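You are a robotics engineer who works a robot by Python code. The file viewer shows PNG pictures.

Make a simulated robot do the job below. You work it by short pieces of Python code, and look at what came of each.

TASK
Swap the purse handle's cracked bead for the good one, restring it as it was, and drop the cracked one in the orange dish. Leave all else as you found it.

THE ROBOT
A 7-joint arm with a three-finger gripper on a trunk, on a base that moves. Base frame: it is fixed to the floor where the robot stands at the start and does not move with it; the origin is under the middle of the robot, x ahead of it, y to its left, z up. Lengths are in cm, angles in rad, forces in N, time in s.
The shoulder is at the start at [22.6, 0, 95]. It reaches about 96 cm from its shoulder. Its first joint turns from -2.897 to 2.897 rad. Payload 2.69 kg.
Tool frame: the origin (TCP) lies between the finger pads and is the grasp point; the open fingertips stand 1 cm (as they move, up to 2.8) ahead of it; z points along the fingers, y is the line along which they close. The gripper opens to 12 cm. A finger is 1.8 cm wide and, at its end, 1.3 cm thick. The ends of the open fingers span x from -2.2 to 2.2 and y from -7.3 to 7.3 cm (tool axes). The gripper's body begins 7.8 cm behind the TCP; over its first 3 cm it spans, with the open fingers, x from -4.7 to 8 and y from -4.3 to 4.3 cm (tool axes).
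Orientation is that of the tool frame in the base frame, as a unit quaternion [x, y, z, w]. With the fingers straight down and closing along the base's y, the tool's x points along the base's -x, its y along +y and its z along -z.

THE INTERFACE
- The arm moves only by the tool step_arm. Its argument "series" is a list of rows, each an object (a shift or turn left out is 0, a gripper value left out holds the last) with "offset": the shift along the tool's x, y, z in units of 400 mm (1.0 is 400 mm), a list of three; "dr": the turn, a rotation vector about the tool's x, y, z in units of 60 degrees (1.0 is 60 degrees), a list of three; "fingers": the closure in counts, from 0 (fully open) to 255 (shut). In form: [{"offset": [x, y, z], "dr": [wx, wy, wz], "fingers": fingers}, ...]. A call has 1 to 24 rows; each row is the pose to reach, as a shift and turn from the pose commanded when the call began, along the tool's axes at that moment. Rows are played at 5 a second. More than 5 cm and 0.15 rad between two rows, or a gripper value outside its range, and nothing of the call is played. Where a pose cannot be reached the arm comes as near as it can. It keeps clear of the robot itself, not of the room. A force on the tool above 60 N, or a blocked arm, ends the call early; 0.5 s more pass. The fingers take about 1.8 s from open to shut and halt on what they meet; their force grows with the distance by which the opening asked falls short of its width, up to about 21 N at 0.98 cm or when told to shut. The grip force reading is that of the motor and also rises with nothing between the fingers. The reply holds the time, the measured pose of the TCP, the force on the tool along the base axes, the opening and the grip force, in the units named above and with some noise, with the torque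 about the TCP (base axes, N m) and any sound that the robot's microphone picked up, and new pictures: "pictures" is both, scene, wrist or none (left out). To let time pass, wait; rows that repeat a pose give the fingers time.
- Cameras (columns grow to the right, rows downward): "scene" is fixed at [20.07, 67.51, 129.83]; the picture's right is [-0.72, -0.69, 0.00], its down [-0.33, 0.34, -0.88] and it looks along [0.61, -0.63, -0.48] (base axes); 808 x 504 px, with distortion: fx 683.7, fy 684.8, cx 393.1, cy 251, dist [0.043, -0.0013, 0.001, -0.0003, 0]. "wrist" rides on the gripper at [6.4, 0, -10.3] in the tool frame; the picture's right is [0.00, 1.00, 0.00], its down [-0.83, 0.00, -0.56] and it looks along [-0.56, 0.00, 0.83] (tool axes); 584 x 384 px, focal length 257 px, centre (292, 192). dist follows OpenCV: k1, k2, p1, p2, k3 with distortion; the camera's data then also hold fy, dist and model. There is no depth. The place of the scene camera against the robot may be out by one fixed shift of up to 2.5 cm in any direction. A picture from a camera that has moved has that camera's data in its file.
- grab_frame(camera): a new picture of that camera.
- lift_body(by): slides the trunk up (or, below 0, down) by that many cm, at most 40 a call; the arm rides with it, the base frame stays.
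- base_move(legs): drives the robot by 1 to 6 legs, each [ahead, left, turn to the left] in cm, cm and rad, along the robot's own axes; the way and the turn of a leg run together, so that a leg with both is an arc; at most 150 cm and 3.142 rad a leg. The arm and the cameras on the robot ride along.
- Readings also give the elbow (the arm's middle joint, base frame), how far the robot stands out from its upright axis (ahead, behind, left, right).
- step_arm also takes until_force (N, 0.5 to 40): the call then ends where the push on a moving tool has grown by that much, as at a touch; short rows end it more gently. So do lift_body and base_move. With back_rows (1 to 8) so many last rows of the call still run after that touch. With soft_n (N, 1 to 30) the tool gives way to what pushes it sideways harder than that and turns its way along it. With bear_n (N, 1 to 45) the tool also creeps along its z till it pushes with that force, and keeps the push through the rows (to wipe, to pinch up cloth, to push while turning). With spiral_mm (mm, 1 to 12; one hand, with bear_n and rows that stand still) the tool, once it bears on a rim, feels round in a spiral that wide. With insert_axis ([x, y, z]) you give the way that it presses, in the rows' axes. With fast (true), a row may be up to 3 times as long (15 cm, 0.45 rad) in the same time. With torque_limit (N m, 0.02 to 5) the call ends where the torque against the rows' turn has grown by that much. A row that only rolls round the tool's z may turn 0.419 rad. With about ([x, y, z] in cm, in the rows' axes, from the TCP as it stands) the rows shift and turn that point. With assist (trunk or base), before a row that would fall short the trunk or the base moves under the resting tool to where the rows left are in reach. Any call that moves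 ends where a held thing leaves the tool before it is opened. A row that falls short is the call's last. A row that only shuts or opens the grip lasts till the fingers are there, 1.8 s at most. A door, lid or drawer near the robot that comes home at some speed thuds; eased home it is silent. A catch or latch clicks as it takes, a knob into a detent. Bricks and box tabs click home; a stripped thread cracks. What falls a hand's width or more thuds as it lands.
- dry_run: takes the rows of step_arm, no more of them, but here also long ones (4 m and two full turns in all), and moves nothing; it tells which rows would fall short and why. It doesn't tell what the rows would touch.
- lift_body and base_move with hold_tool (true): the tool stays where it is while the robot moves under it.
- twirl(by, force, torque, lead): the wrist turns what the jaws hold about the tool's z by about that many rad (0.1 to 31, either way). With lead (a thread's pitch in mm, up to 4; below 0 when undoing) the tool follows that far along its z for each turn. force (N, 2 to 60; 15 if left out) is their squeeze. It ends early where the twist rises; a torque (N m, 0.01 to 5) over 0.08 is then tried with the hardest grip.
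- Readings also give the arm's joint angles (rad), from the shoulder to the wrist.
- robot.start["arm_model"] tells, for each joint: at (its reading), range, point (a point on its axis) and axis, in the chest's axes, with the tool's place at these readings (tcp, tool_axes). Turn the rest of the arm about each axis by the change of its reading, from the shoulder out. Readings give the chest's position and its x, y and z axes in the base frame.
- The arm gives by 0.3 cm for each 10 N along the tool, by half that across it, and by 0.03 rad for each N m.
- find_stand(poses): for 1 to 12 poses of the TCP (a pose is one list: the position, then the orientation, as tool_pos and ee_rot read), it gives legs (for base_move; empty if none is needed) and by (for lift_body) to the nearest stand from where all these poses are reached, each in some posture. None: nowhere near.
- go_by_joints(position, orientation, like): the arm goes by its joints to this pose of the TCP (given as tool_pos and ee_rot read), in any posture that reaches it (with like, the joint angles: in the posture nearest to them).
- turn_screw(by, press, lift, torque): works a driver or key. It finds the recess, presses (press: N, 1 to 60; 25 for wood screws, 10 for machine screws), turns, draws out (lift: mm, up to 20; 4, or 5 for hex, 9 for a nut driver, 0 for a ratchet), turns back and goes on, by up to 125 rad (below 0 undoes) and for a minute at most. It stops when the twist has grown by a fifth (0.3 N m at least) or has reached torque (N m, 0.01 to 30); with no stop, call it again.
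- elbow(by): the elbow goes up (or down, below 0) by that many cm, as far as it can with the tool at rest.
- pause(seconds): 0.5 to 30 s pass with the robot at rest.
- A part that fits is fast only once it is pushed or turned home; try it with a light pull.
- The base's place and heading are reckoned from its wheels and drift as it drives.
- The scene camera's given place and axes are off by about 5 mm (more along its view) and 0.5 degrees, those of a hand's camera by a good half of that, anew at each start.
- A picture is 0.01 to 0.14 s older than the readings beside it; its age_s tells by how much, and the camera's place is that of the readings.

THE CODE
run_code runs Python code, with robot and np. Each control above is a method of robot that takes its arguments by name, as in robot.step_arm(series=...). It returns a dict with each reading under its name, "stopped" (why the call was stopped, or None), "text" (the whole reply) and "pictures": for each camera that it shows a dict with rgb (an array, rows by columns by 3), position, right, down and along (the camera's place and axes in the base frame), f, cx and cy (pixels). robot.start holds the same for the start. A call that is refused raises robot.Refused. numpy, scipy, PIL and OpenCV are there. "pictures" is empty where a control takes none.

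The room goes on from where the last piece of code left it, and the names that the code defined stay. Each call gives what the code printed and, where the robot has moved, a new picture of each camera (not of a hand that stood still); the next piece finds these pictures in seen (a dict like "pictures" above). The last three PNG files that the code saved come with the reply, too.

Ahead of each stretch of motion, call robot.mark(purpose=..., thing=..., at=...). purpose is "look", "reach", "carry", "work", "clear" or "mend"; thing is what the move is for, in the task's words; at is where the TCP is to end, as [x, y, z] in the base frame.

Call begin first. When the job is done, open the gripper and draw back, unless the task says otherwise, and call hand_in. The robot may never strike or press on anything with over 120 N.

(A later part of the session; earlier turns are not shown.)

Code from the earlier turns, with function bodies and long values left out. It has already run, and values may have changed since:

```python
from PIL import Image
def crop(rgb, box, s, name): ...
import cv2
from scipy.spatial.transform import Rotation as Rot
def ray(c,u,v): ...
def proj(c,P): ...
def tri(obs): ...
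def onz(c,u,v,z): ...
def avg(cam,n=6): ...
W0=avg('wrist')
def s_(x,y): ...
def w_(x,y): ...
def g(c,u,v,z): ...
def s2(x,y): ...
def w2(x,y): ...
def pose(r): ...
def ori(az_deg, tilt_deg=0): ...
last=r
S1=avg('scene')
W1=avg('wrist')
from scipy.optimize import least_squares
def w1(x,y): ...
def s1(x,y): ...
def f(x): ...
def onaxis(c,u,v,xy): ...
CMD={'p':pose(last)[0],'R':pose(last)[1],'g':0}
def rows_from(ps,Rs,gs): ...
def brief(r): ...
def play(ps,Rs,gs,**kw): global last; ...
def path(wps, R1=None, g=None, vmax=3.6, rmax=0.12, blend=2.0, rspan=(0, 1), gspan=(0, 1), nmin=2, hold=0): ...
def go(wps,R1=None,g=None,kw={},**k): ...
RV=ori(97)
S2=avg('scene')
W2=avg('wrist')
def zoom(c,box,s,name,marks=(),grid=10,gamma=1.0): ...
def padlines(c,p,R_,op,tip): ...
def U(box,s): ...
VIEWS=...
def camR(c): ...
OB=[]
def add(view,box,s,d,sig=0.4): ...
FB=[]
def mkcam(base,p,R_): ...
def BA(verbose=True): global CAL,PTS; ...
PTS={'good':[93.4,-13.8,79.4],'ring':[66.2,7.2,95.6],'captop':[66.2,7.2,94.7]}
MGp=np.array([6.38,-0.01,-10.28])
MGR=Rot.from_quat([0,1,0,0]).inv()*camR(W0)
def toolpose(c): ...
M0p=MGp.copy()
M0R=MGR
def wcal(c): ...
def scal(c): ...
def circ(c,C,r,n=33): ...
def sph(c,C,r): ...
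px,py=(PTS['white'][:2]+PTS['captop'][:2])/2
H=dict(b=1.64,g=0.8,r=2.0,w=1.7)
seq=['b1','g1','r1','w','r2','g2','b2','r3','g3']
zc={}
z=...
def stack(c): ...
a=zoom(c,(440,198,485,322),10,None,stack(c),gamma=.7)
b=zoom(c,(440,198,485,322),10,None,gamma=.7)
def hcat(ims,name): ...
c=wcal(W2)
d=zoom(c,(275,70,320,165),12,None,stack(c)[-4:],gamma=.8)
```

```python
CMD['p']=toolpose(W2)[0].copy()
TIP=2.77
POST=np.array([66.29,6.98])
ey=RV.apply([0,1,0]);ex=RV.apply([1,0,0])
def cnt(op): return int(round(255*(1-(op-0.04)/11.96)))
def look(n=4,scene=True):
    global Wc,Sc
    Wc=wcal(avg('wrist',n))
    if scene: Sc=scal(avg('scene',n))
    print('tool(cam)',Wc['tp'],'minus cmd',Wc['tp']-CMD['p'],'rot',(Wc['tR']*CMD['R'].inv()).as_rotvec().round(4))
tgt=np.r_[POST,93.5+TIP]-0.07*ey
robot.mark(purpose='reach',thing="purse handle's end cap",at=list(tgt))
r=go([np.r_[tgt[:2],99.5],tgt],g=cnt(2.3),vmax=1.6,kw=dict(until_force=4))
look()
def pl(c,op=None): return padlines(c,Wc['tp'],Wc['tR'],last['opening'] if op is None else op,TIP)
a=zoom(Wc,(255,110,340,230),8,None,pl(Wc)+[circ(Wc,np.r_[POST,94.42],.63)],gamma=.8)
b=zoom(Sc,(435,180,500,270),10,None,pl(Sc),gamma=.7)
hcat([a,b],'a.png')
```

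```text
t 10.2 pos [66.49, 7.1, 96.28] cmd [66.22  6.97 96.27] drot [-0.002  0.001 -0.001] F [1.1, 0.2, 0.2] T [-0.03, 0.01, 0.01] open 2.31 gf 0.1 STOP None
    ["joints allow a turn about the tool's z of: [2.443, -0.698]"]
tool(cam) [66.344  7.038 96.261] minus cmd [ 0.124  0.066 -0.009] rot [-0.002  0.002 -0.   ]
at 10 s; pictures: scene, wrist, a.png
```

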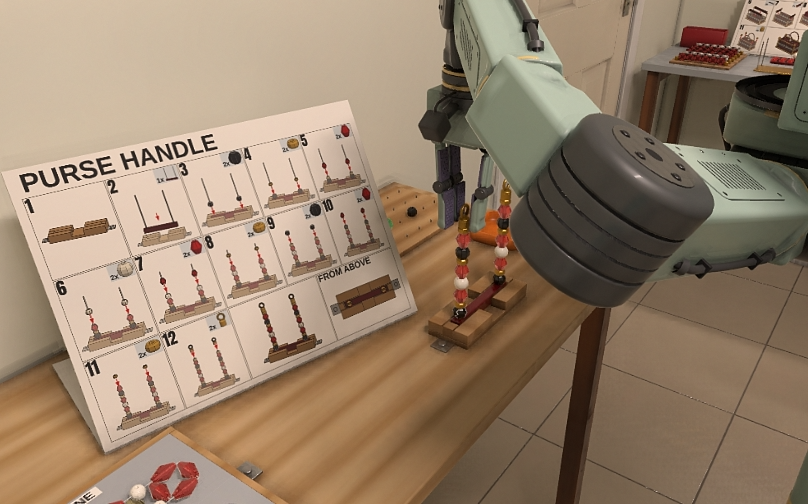

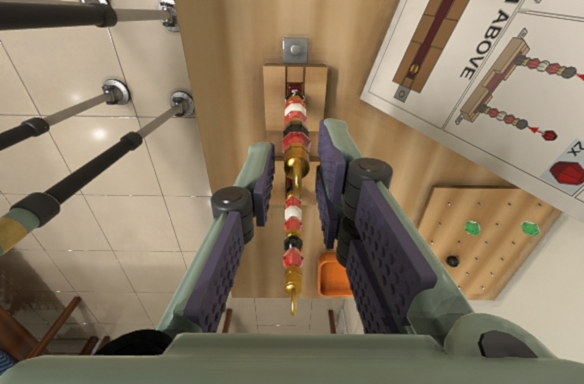

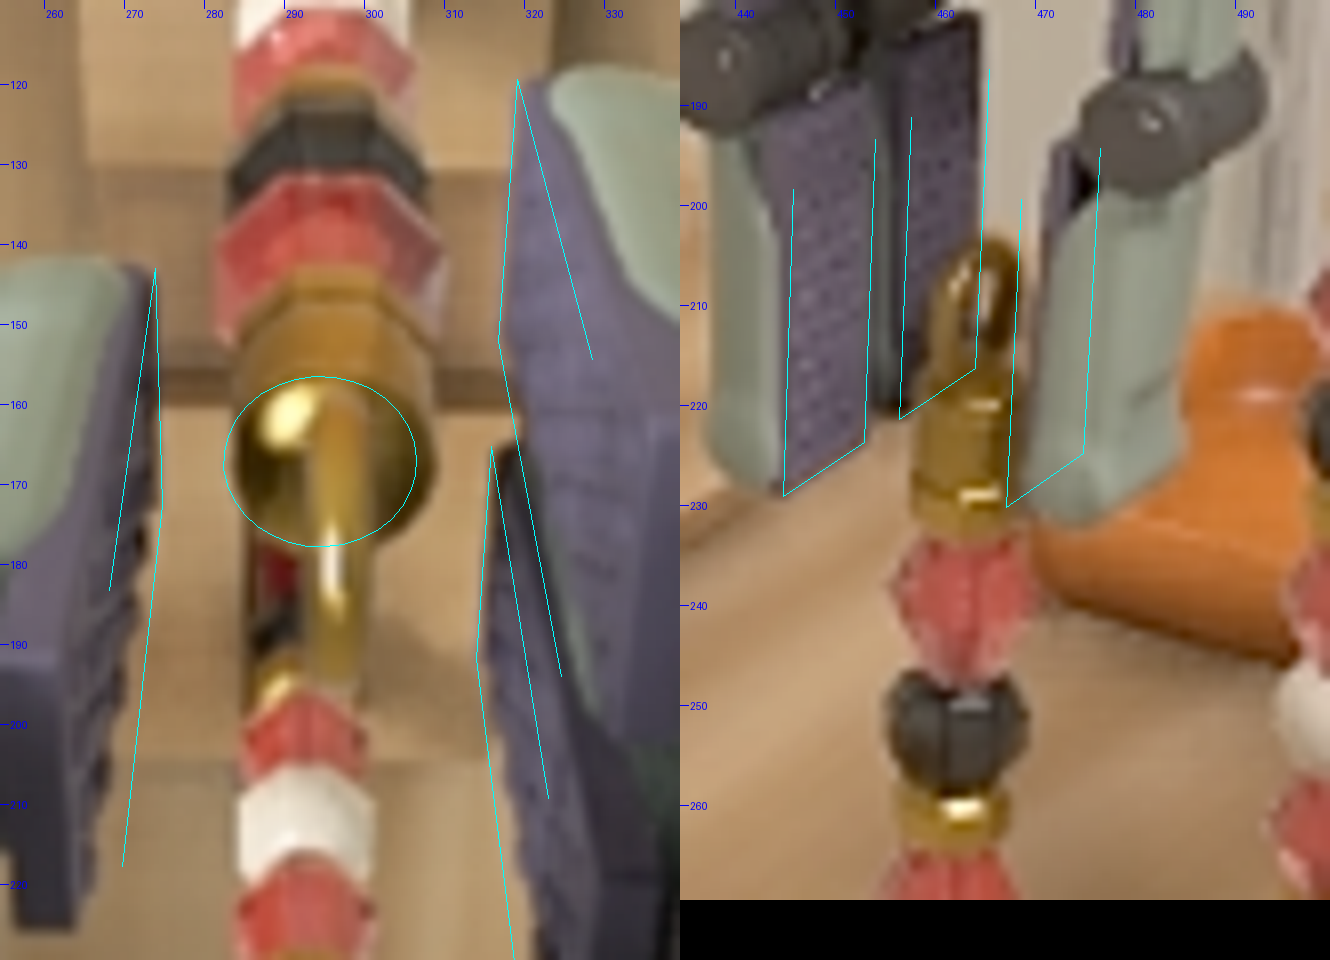

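```python
W3,S3=Wc,Sc
def grip(g,n=3,**kw):
    return play([CMD['p']]*n,[CMD['R']]*n,[g]*n,**kw)
robot.mark(purpose='work',thing="purse handle's end cap",at=list(CMD['p']+[0,0,2]))
r=grip(250,4)
look()
a=zoom(Wc,(255,110,340,230),8,None,pl(Wc)+[circ(Wc,np.r_[POST,94.42],.63)],gamma=.8)
b=zoom(Sc,(435,180,500,270),10,None,pl(Sc),gamma=.7)
hcat([a,b],'a.png')
print(r.keys())
```

```text
t 11.6 pos [66.49, 7.1, 96.27] cmd [66.22  6.97 96.27] drot [-0.002  0.001  0.001] F [0.0, 0.5, -0.6] T [-0.02, 0.05, 0.04] open 1.32 gf 20.1 STOP None
    ['mean force: [0.03, 0.0, -0.2]', "joints allow a turn about the tool's z of: [2.443, -0.698]"]
tool(cam) [66.347  7.036 96.242] minus cmd [ 0.127  0.065 -0.028] rot [-0.002  0.003  0.001]
dict_keys(['stopped', 'text', 't', 'tool_pos', 'ee_rot', 'force', 'mean force', 'torque', 'opening', 'gripper_force', 'joint angles', 'elbow', "joints allow a turn about the tool's z of", 'trunk travel left (down, up)', 'robot x, y, heading', 'stands out', 'chest position', 'chest axes', 'pictures'])
at 12 s; pictures: scene, wrist, a.png
```

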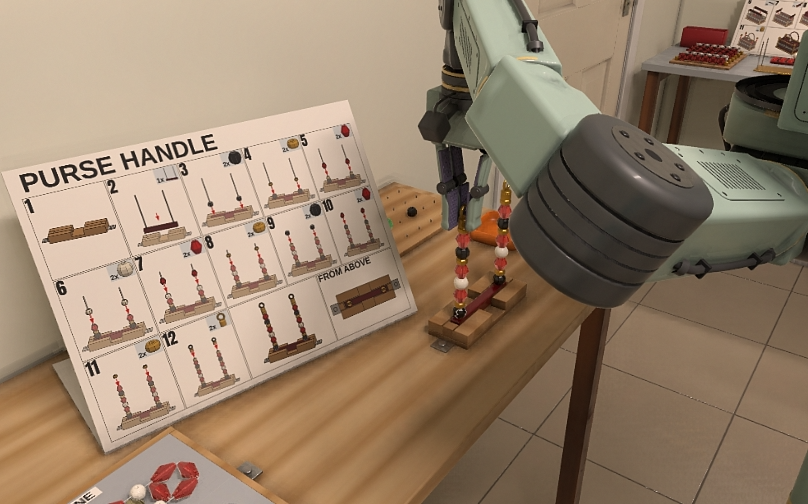

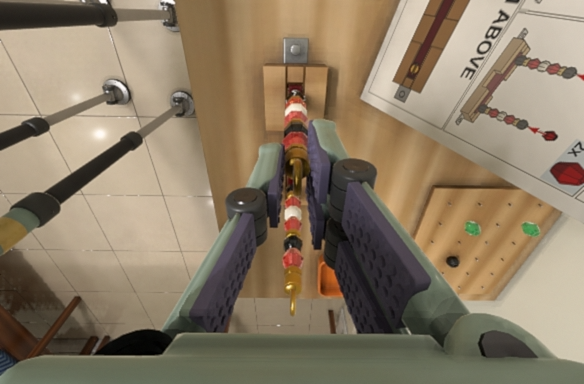

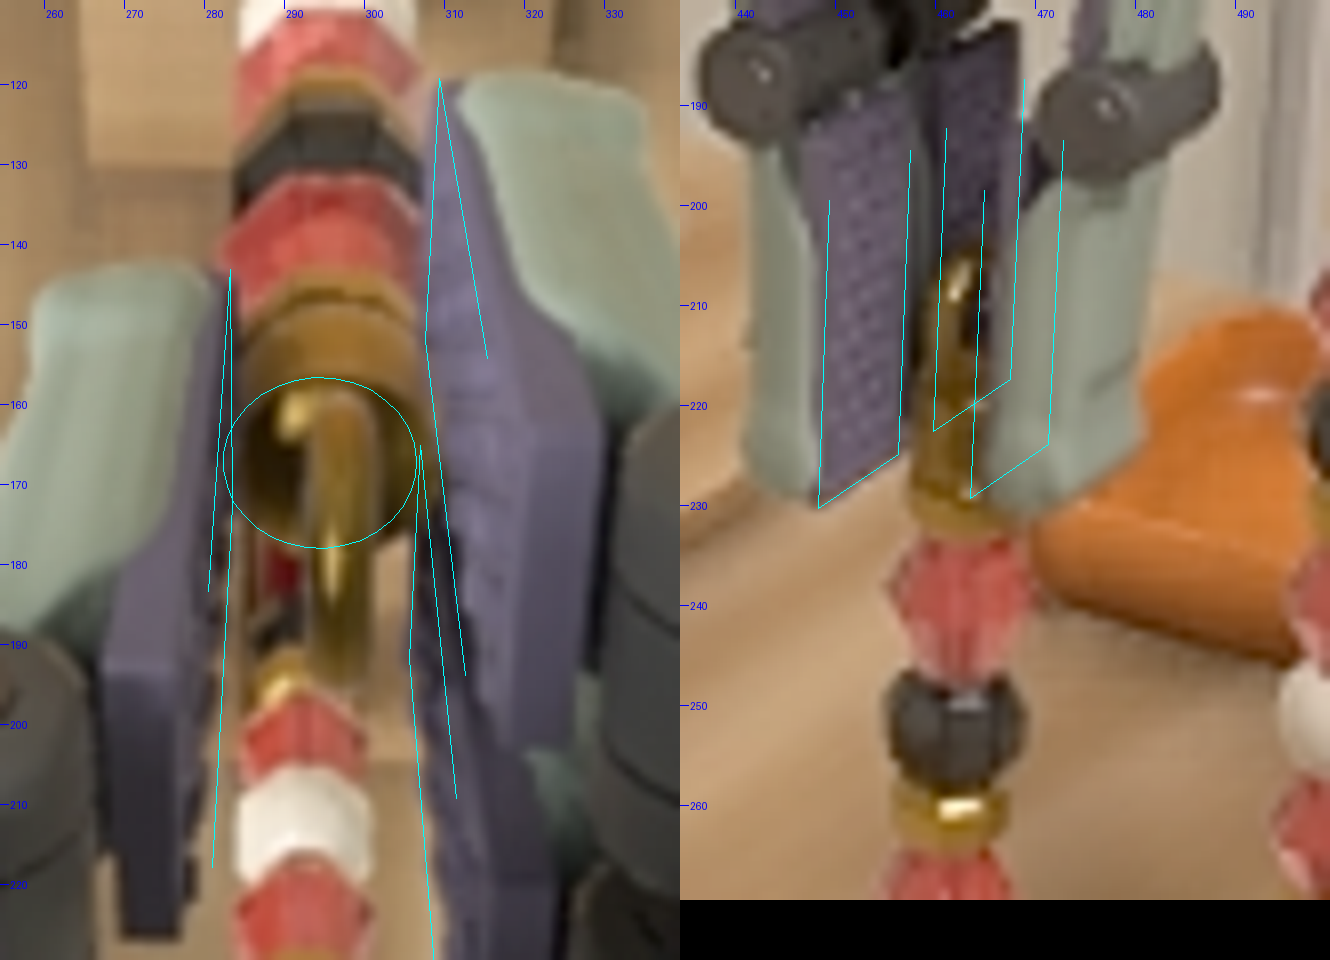

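```python
CAP_P=CMD['p'].copy()
p0=CMD['p'].copy()
ps=[p0+[0,0,z] for z in (0.15,0.3,0.45,0.6,0.75,0.9,0.9,0.9)]
r=play(ps,[RV]*len(ps),[None]*len(ps),until_force=18)
look()
a=zoom(Wc,(255,60,340,230),6,None,gamma=.8)
b=zoom(Sc,(420,170,530,350),6,None,gamma=.7)
hcat([a,b],'a.png')
```

```text
t 13.3 pos [66.35, 6.87, 97.11] cmd [66.22  6.97 97.17] drot [-0.002  0.001 -0.001] F [-0.1, 0.1, -2.0] T [-0.01, 0.07, 0.04] open 1.25 gf 20.2 STOP None
    ['mean force: [-0.16, -0.43, -1.75]', "joints allow a turn about the tool's z of: [2.443, -0.698]"]
tool(cam) [66.418  7.053 97.121] minus cmd [ 0.198  0.082 -0.049] rot [-0.001  0.003  0.   ]
at 13 s; pictures: scene, wrist, a.png
```

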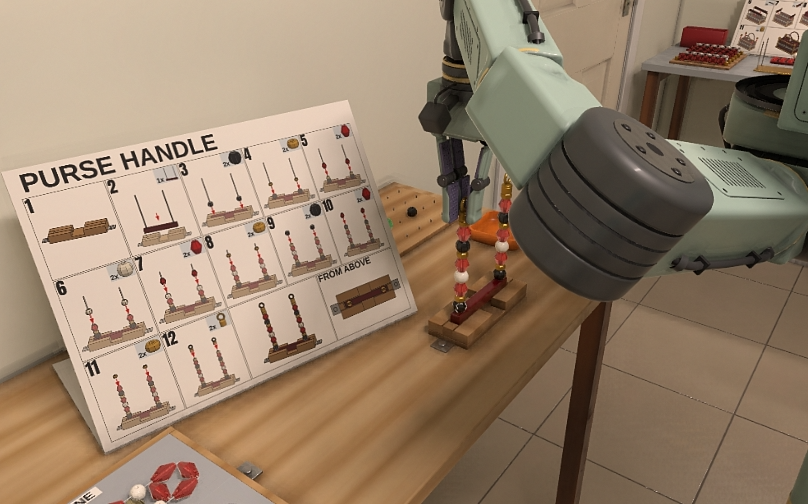

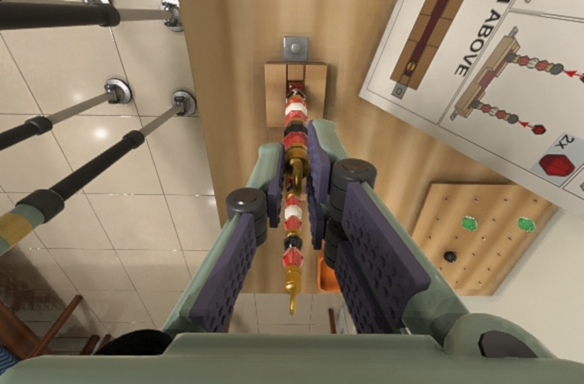

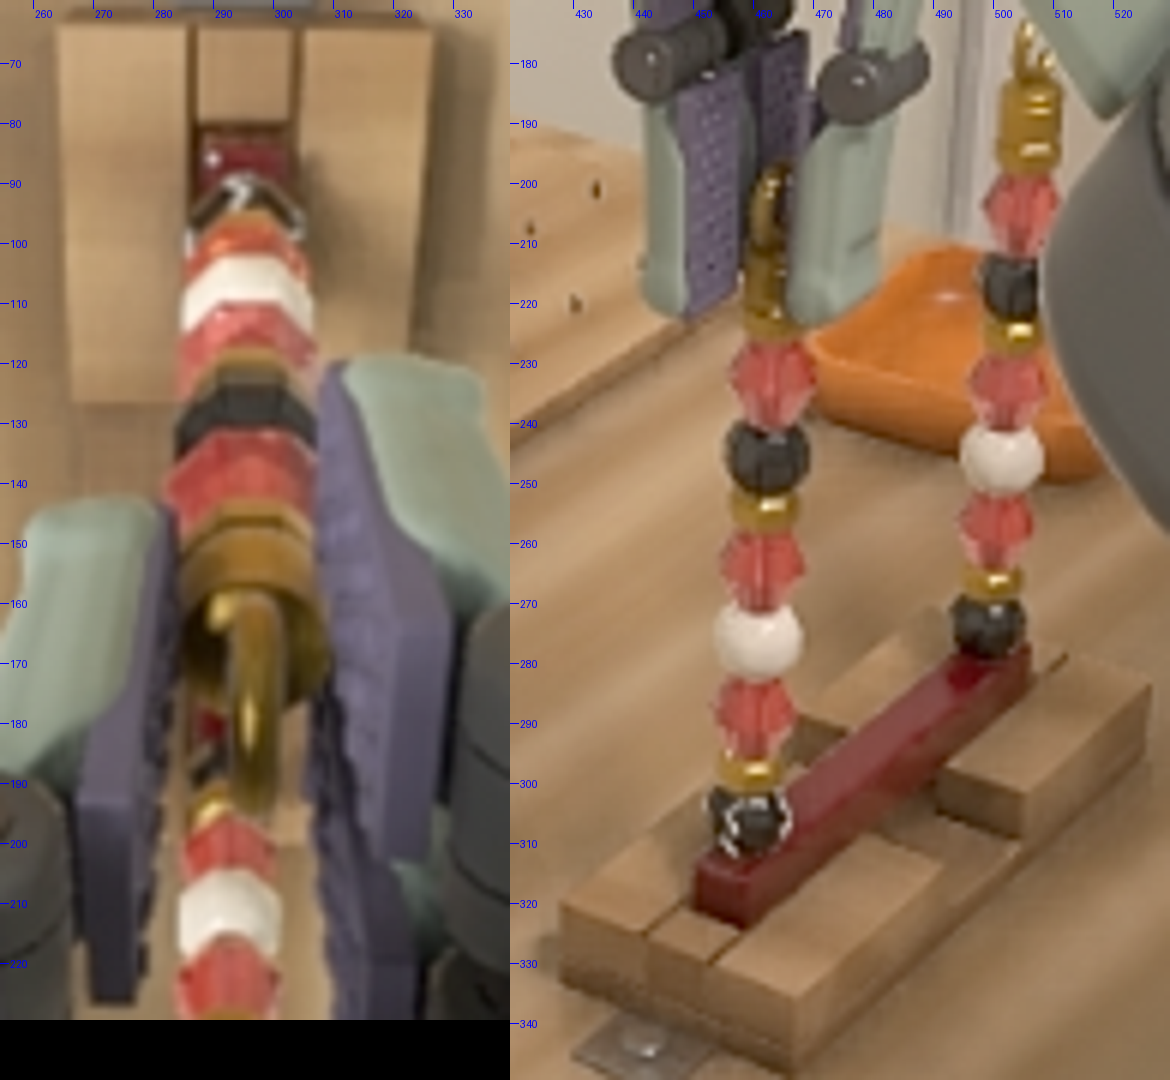

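```python
robot.mark(purpose='mend',thing='purse handle',at=list(CAP_P))
p0=CMD['p'].copy()
ps=[p0-[0,0,z] for z in (0.2,0.45,0.7,0.85,0.92,0.92,0.92)]
r=play(ps,[RV]*len(ps),[None]*len(ps),until_force=7)
look()
a=zoom(Wc,(255,60,340,230),6,None,gamma=.8)
b=zoom(Sc,(420,170,530,350),6,None,gamma=.7)
hcat([a,b],'a.png')
Sx=avg('scene',12)
zoom(Sx,(150,290,345,405),7,'b.png',grid=0)
zoom(W0,(300,235,460,345),8,'c.png',grid=0)
```

```text
t 14.9 pos [66.4, 6.93, 96.26] cmd [66.22  6.97 96.25] drot [-0.002  0.001  0.001] F [0.7, 0.4, -0.4] T [-0.03, 0.08, 0.0] open 1.25 gf 20.3 STOP None
    ['mean force: [-0.47, 0.2, -0.55]', "joints allow a turn about the tool's z of: [2.443, -0.698]"]
tool(cam) [66.355  7.083 96.374] minus cmd [0.135 0.111 0.124] rot [ 0.     0.004 -0.   ]
at 15 s; pictures: scene, wrist, a.png, b.png, c.png
```

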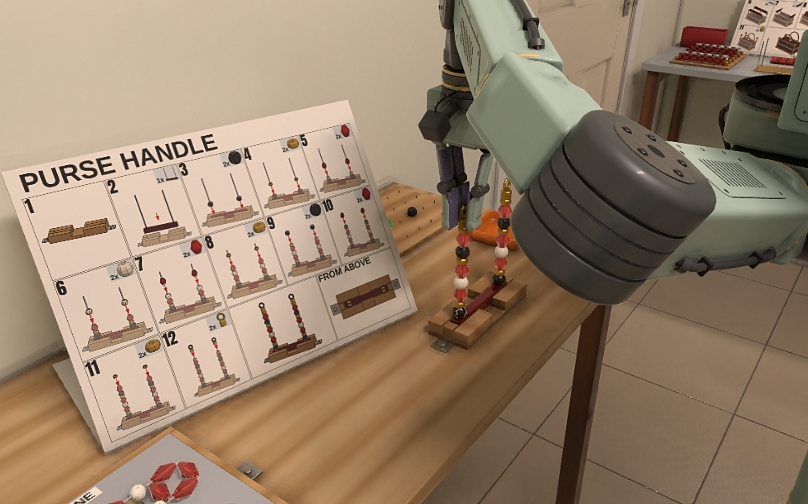

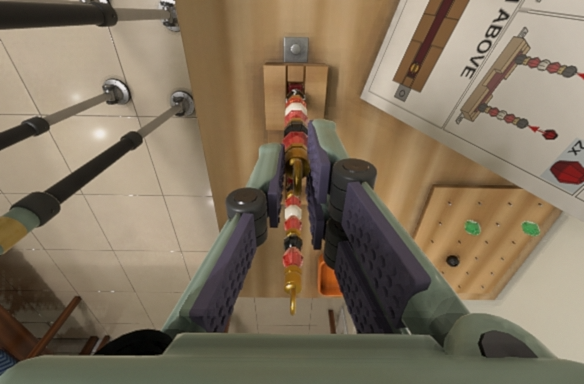

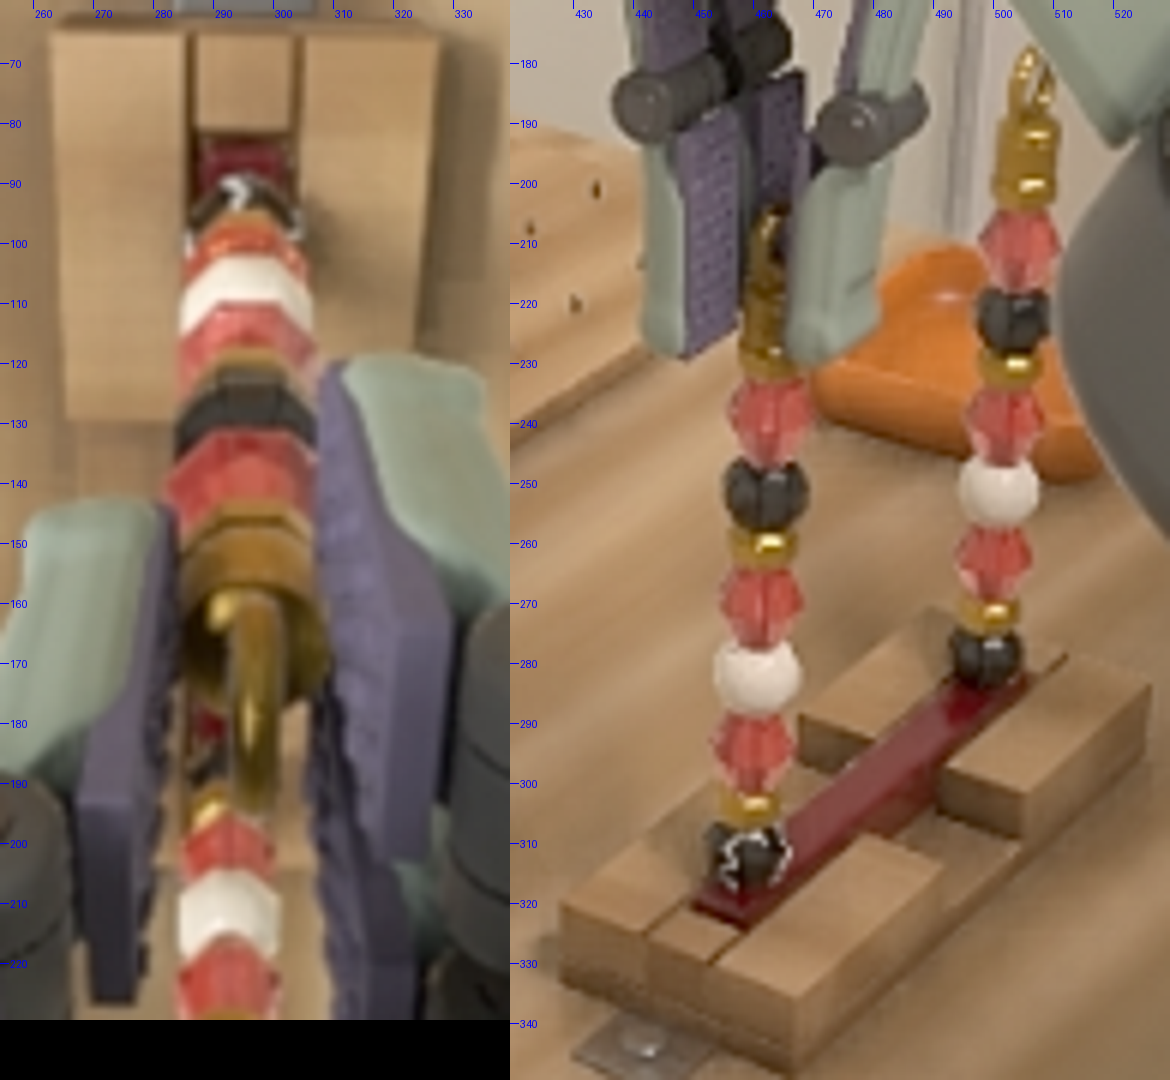

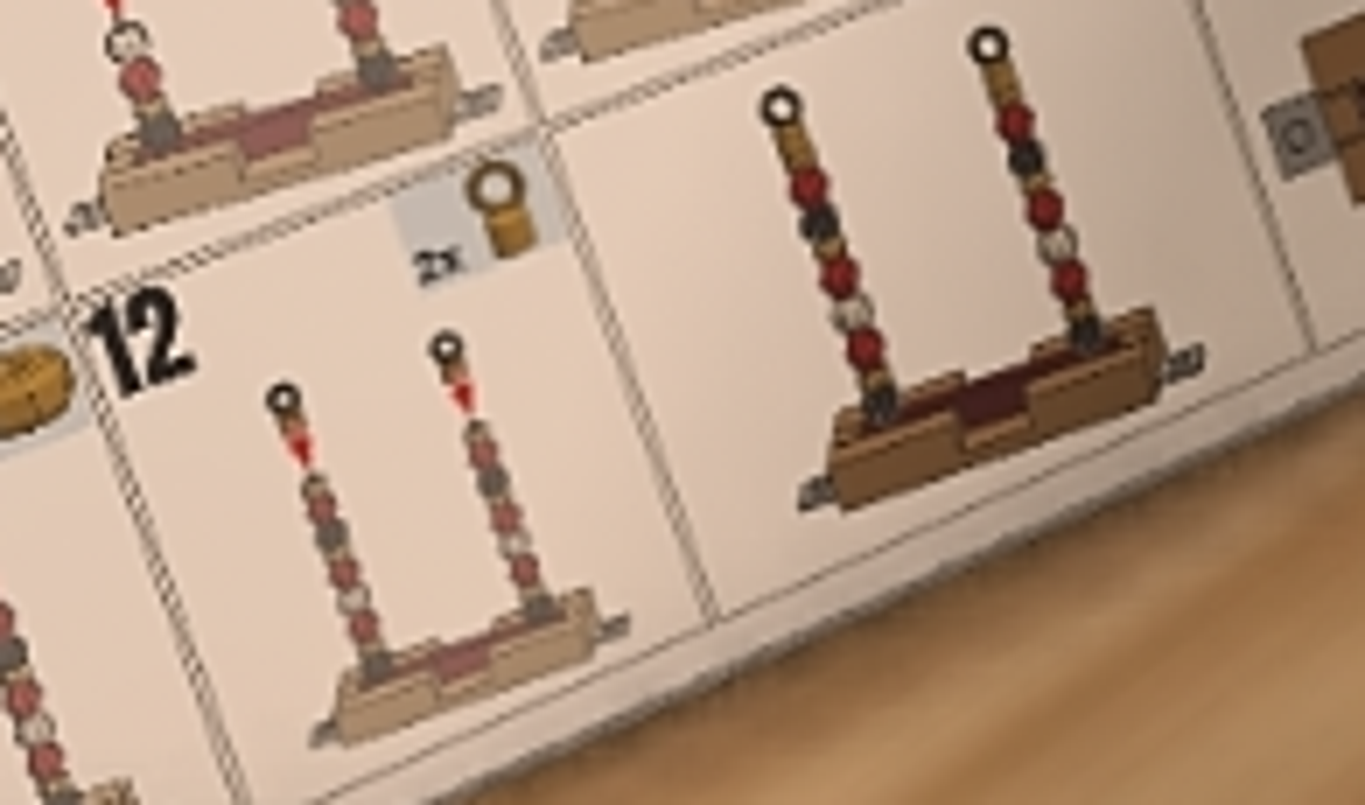

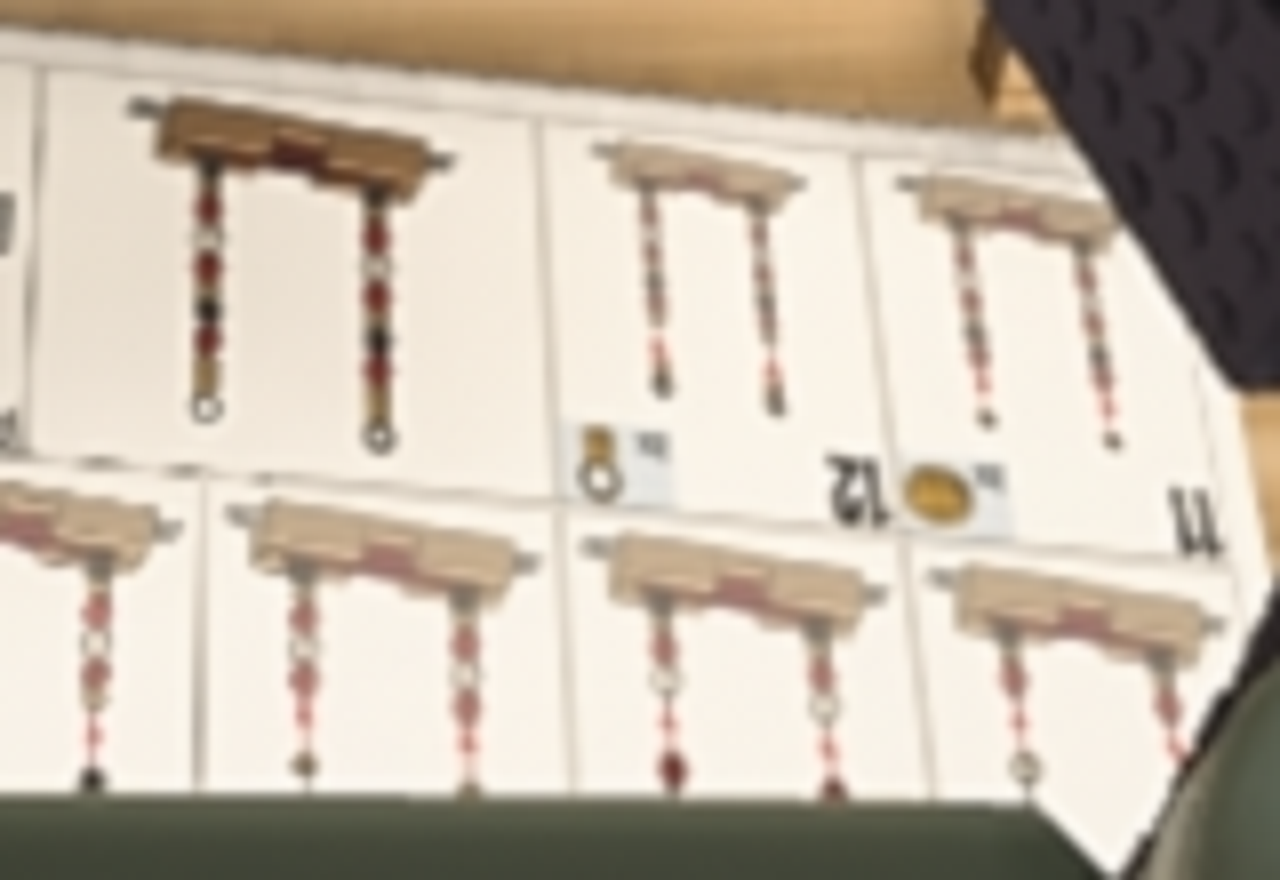

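```python
robot.mark(purpose='work',thing="purse handle's end cap",at=list(CMD['p']))
def twist(ang,dz=0,step=0.08,hold=2,**kw):
    n=max(2,int(np.ceil(abs(ang)/step)));p0,R0=CMD['p'].copy(),CMD['R'];c0=p0+R0.apply([0,0.05,0])
    Rs=[Rot.from_rotvec([0,0,ang*(i+1)/n])*R0 for i in range(n)]
    ps=[c0-R_.apply([0,0.05,0])+[0,0,dz*(i+1)/n] for i,R_ in enumerate(Rs)]
    return play(ps+[ps[-1]]*hold,Rs+[Rs[-1]]*hold,[None]*(n+hold),**kw)
r=twist(0.4,step=0.06,torque_limit=0.15)
print(r['text'])
look()
a=zoom(Wc,(235,60,360,230),6,None,gamma=.8)
b=zoom(Sc,(420,170,530,350),6,None,gamma=.7)
hcat([a,b],'a.png')
```

```text
t 16.8 pos [66.37, 6.89, 96.21] cmd [66.23  6.95 96.25] drot [ 0.002  0.004 -0.001] F [-0.2, -0.4, 0.2] T [0.0, 0.01, 0.0] open 1.25 gf 19.6 STOP None
    ['mean force: [0.12, 0.27, -0.54]', "joints allow a turn about the tool's z of: [2.793, -0.349]"]
t: 16.8
tool_pos: [66.37, 6.89, 96.21]
ee_rot: [0.501, 0.865, 0.0, -0.002]
force: [-0.2, -0.4, 0.2]
mean force: [0.12, 0.27, -0.54]
torque: [0.0, 0.01, 0.0]
opening: 1.25
gripper_force: 19.6
joint angles: [-1.635, 1.878, 1.145, 2.265, -2.08, -1.684, 0.332]
elbow: [37.42, 28.07, 114.1]
joints allow a turn about the tool's z of: [2.793, -0.349]
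trunk travel left (down, up): [-59.6, 1.7]
robot x, y, heading: [14.17, -6.1, 0.009]
stands out: [57.4, 30.6, 41.7, 30.6]
chest position: [26.81, -6.03, 101.88]
chest axes: [[1.0, 0.0056, 0.0], [-0.0056, 1.0, 0.0], [0.0, 0.0, 1.0]]
tool(cam) [66.31   7.005 96.326] minus cmd [0.083 0.052 0.076] rot [ 0.001  0.005 -0.005]
at 17 s; pictures: scene, wrist, a.png
```

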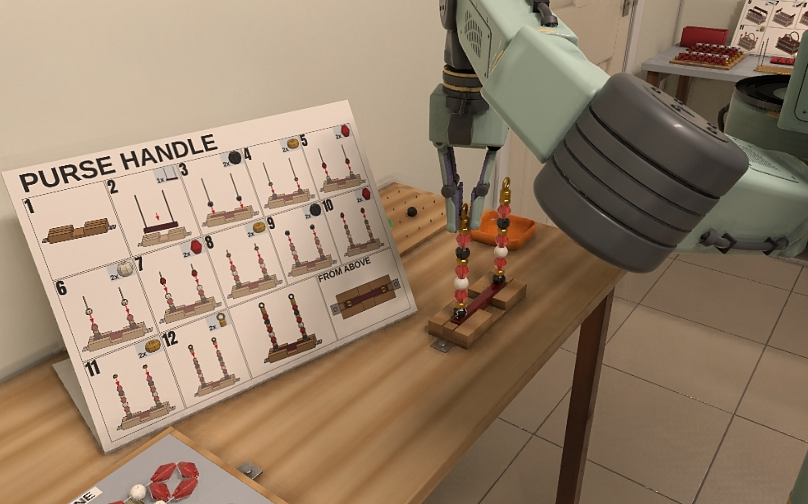

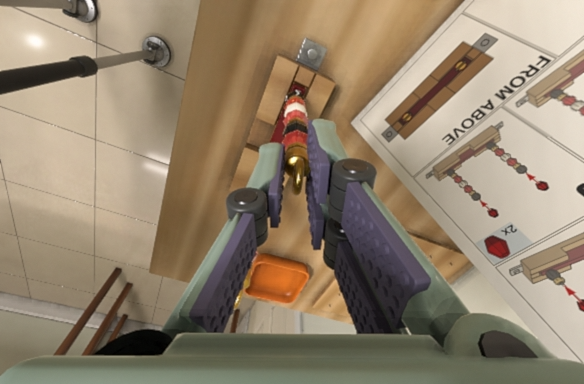

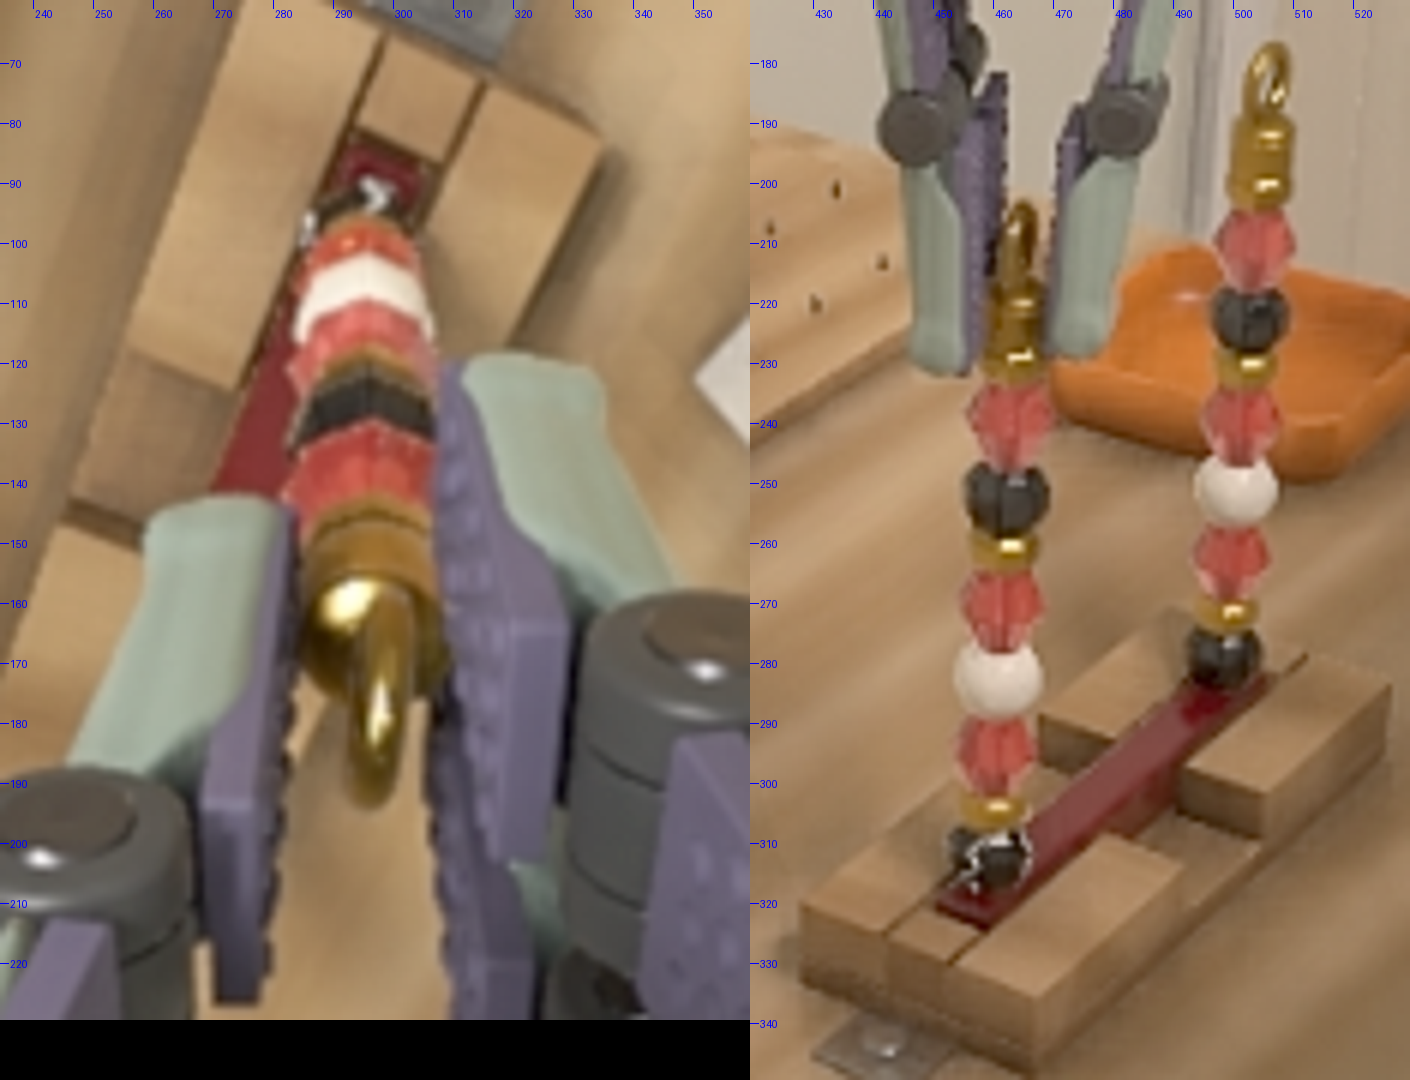

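```python
def shift(img,ref,box):
    a=cv2.cvtColor(ref['rgb'][box[1]:box[3],box[0]:box[2]],cv2.COLOR_RGB2GRAY).astype(np.float32)
    m=10;b=cv2.cvtColor(img['rgb'][box[1]-m:box[3]+m,box[0]-m:box[2]+m],cv2.COLOR_RGB2GRAY).astype(np.float32)
    k=8;a=cv2.resize(a,None,fx=k,fy=k,interpolation=cv2.INTER_CUBIC);b=cv2.resize(b,None,fx=k,fy=k,interpolation=cv2.INTER_CUBIC)
    R_=cv2.matchTemplate(b,a,cv2.TM_CCOEFF_NORMED);_,mx,_,loc=cv2.minMaxLoc(R_);return np.array(loc)/k-m,round(mx,2)
def hshift(): print('near white px',*shift(Sc,S2,(451,272,470,292)),'far white px',*shift(Sc,S2,(491,241,510,261)),'(7 px per cm up)')
hshift()
p0=CMD['p'].copy()
ps=[p0+[0,0,z] for z in (0.15,0.3,0.45,0.45,0.45,0.45)]
r=play(ps,[CMD['R']]*len(ps),[None]*len(ps),until_force=10)
look();hshift()
a=zoom(Wc,(235,60,360,230),6,None,gamma=.8)
b=zoom(Sc,(420,170,530,350),6,None,gamma=.7)
hcat([a,b],'a.png')
```

```text
near white px [0.    0.125] 0.99 far white px [-0.375  0.   ] 0.99 (7 px per cm up)
t 18.2 pos [66.36, 6.92, 96.63] cmd [66.23  6.95 96.7 ] drot [ 0.004  0.003 -0.003] F [-0.2, -0.4, -2.4] T [0.05, -0.01, 0.01] open 1.25 gf 19.9 STOP None
    ['mean force: [-0.19, -0.48, -1.45]', "joints allow a turn about the tool's z of: [2.793, -0.349]"]
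tool(cam) [66.33   7.055 96.787] minus cmd [0.103 0.103 0.087] rot [ 0.003  0.006 -0.005]
near white px [ 0.125 -2.   ] 0.97 far white px [-0.25  -1.875] 0.97 (7 px per cm up)
at 18 s; pictures: scene, wrist, a.png
```

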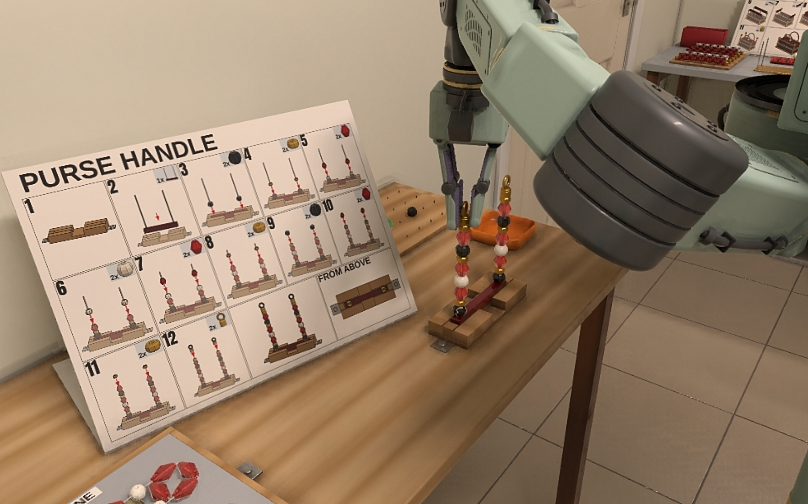

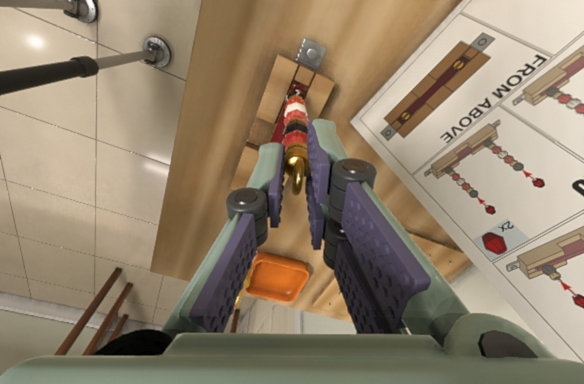

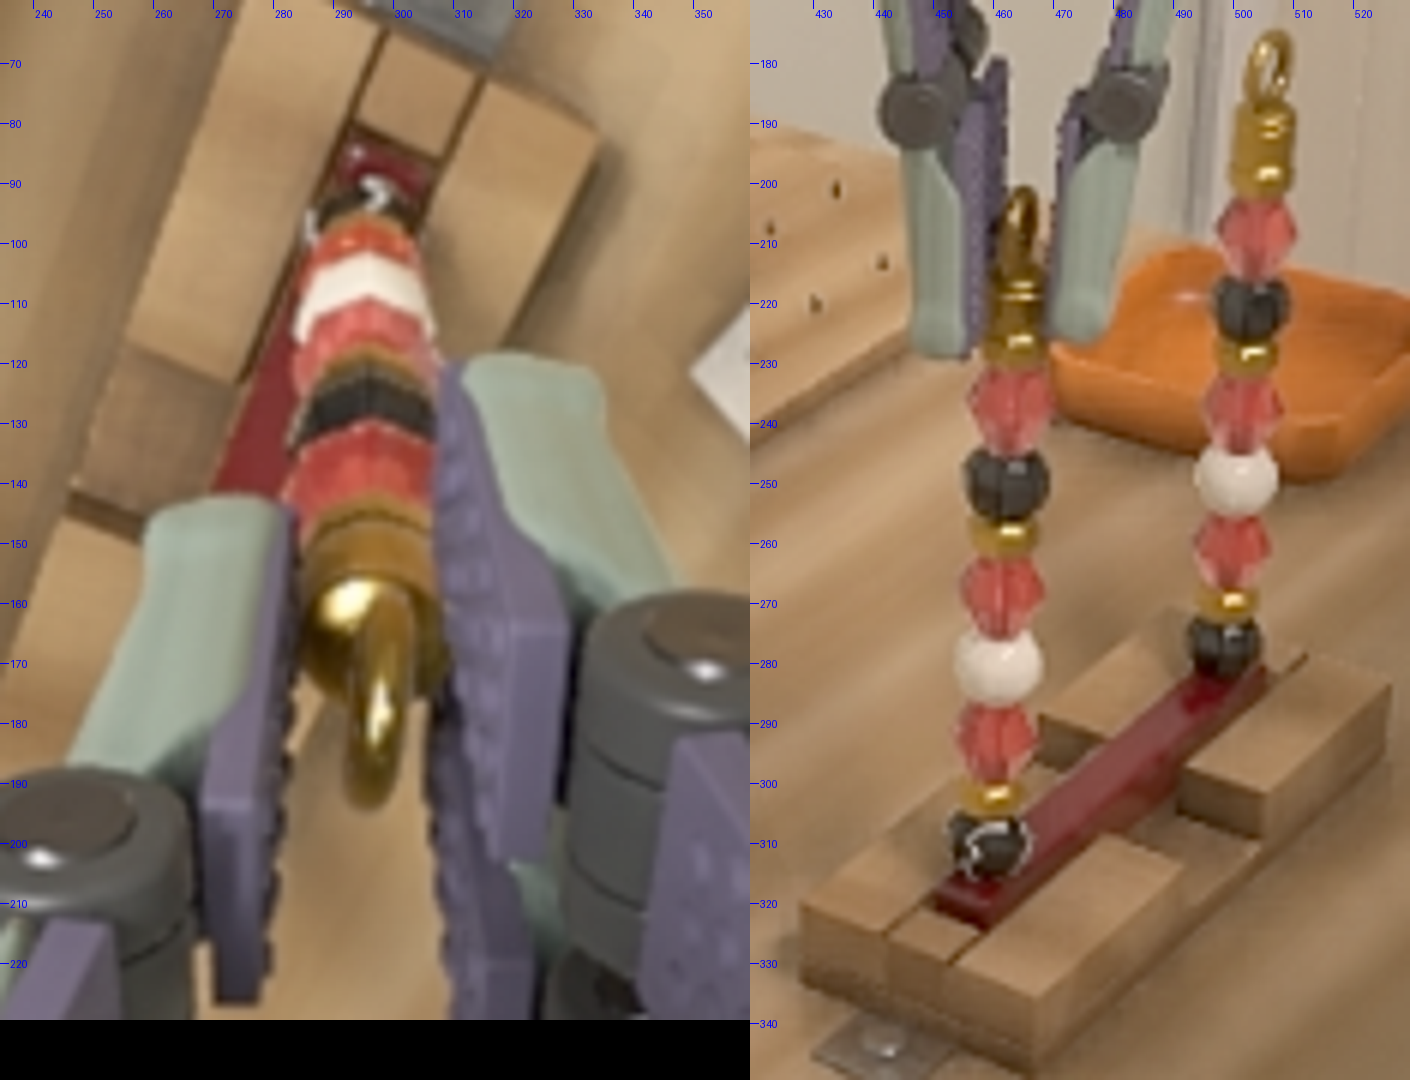

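```python
Wh=Wc
r=twist(-0.7,step=0.06,torque_limit=0.08,hold=3)
look();hshift()
print('az',np.degrees(np.arctan2(*Wc['tR'].apply([1,0,0])[[1,0]])))
a=zoom(Wc,(235,60,360,230),6,None,gamma=.8)
b=zoom(Sc,(420,170,530,350),6,None,gamma=.7)
hcat([a,b],'a.png')
```

```text
t 23.4 pos [66.41, 6.97, 96.68] cmd [66.41  6.97 96.68] drot [0. 0. 0.] F [0.0, -0.4, -1.6] T [0.03, 0.05, 0.02] open 1.25 gf 19.3 STOP stopped in row 11: the torque grew by the amount asked; the commanded pose is now the measured one
    ["joints allow a turn about the tool's z of: [2.094, -0.524]", 'stopped in row 11: the torque grew by the amount asked; the commanded pose is now the measured one']
tool(cam) [66.393  6.944 96.743] minus cmd [-0.017 -0.026  0.063] rot [ 0.003  0.003 -0.005]
near white px [-0.25 -2.5 ] 0.97 far white px [-0.125 -2.125] 0.96 (7 px per cm up)
az 86.00066483369639
at 23 s; pictures: scene, wrist, a.png
```

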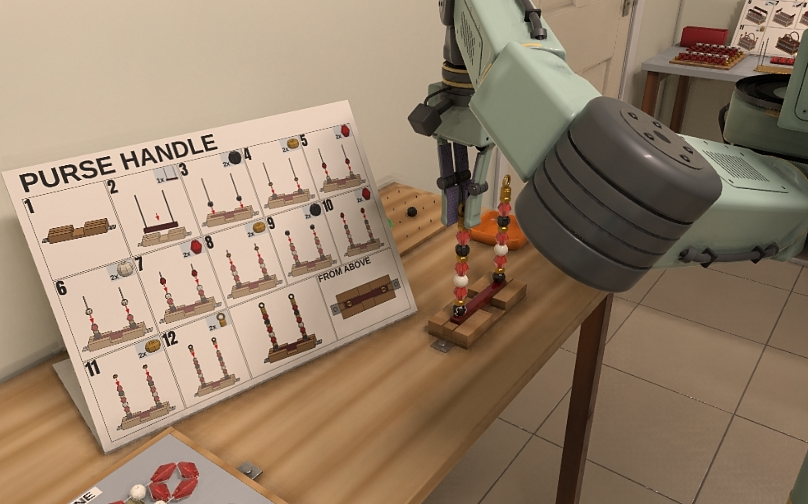

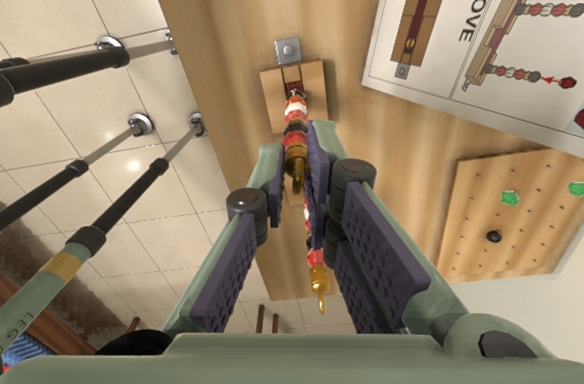

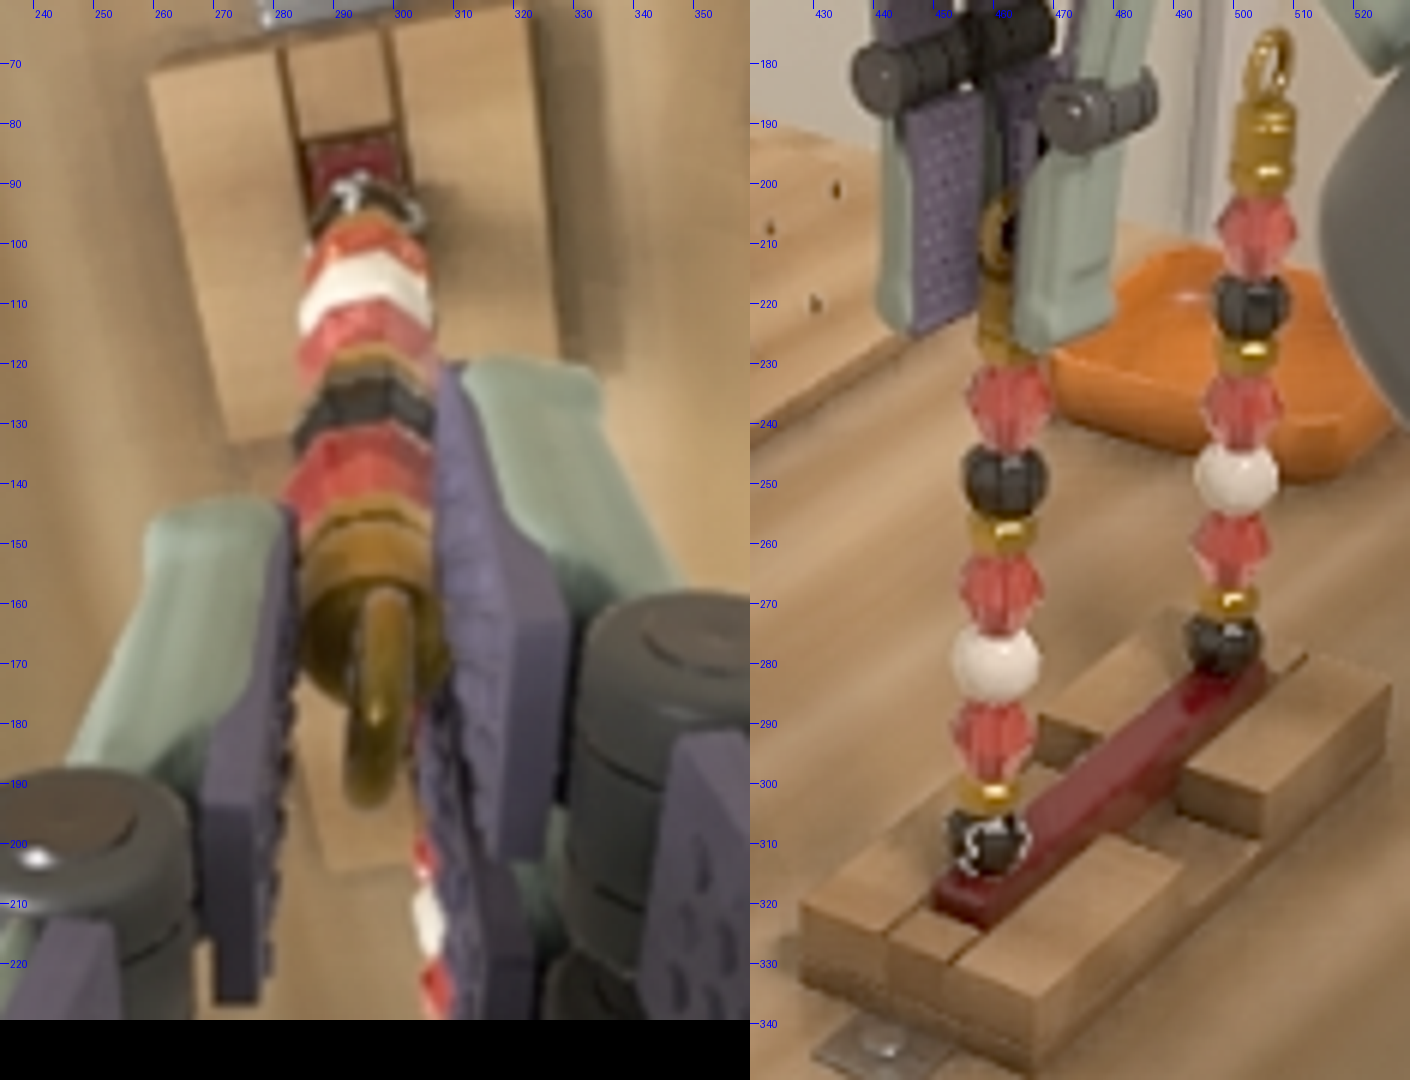

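```python
r=twist(-0.5,step=0.06,torque_limit=0.13,hold=3)
look();hshift()
print('az',np.degrees(np.arctan2(*Wc['tR'].apply([1,0,0])[[1,0]])))
a=zoom(Wc,(235,60,360,230),6,None,gamma=.8)
b=zoom(Sc,(420,170,530,350),6,None,gamma=.7)
hcat([a,b],'a.png')
```

```text
t 27.7 pos [66.43, 6.95, 96.61] cmd [66.43  6.95 96.61] drot [0. 0. 0.] F [0.0, 0.1, -1.6] T [0.01, 0.02, -0.02] open 1.25 gf 19.8 STOP stopped in row 10: the torque grew by the amount asked; the commanded pose is now the measured one
    ["joints allow a turn about the tool's z of: [1.745, -0.698]", 'stopped in row 10: the torque grew by the amount asked; the commanded pose is now the measured one']
tool(cam) [66.549  7.087 96.619] minus cmd [0.119 0.137 0.009] rot [ 0.002  0.003 -0.001]
near white px [-0.125 -2.   ] 0.97 far white px [-0.5   -1.875] 0.96 (7 px per cm up)
az 60.347369556020006
at 28 s; pictures: scene, wrist, a.png
```

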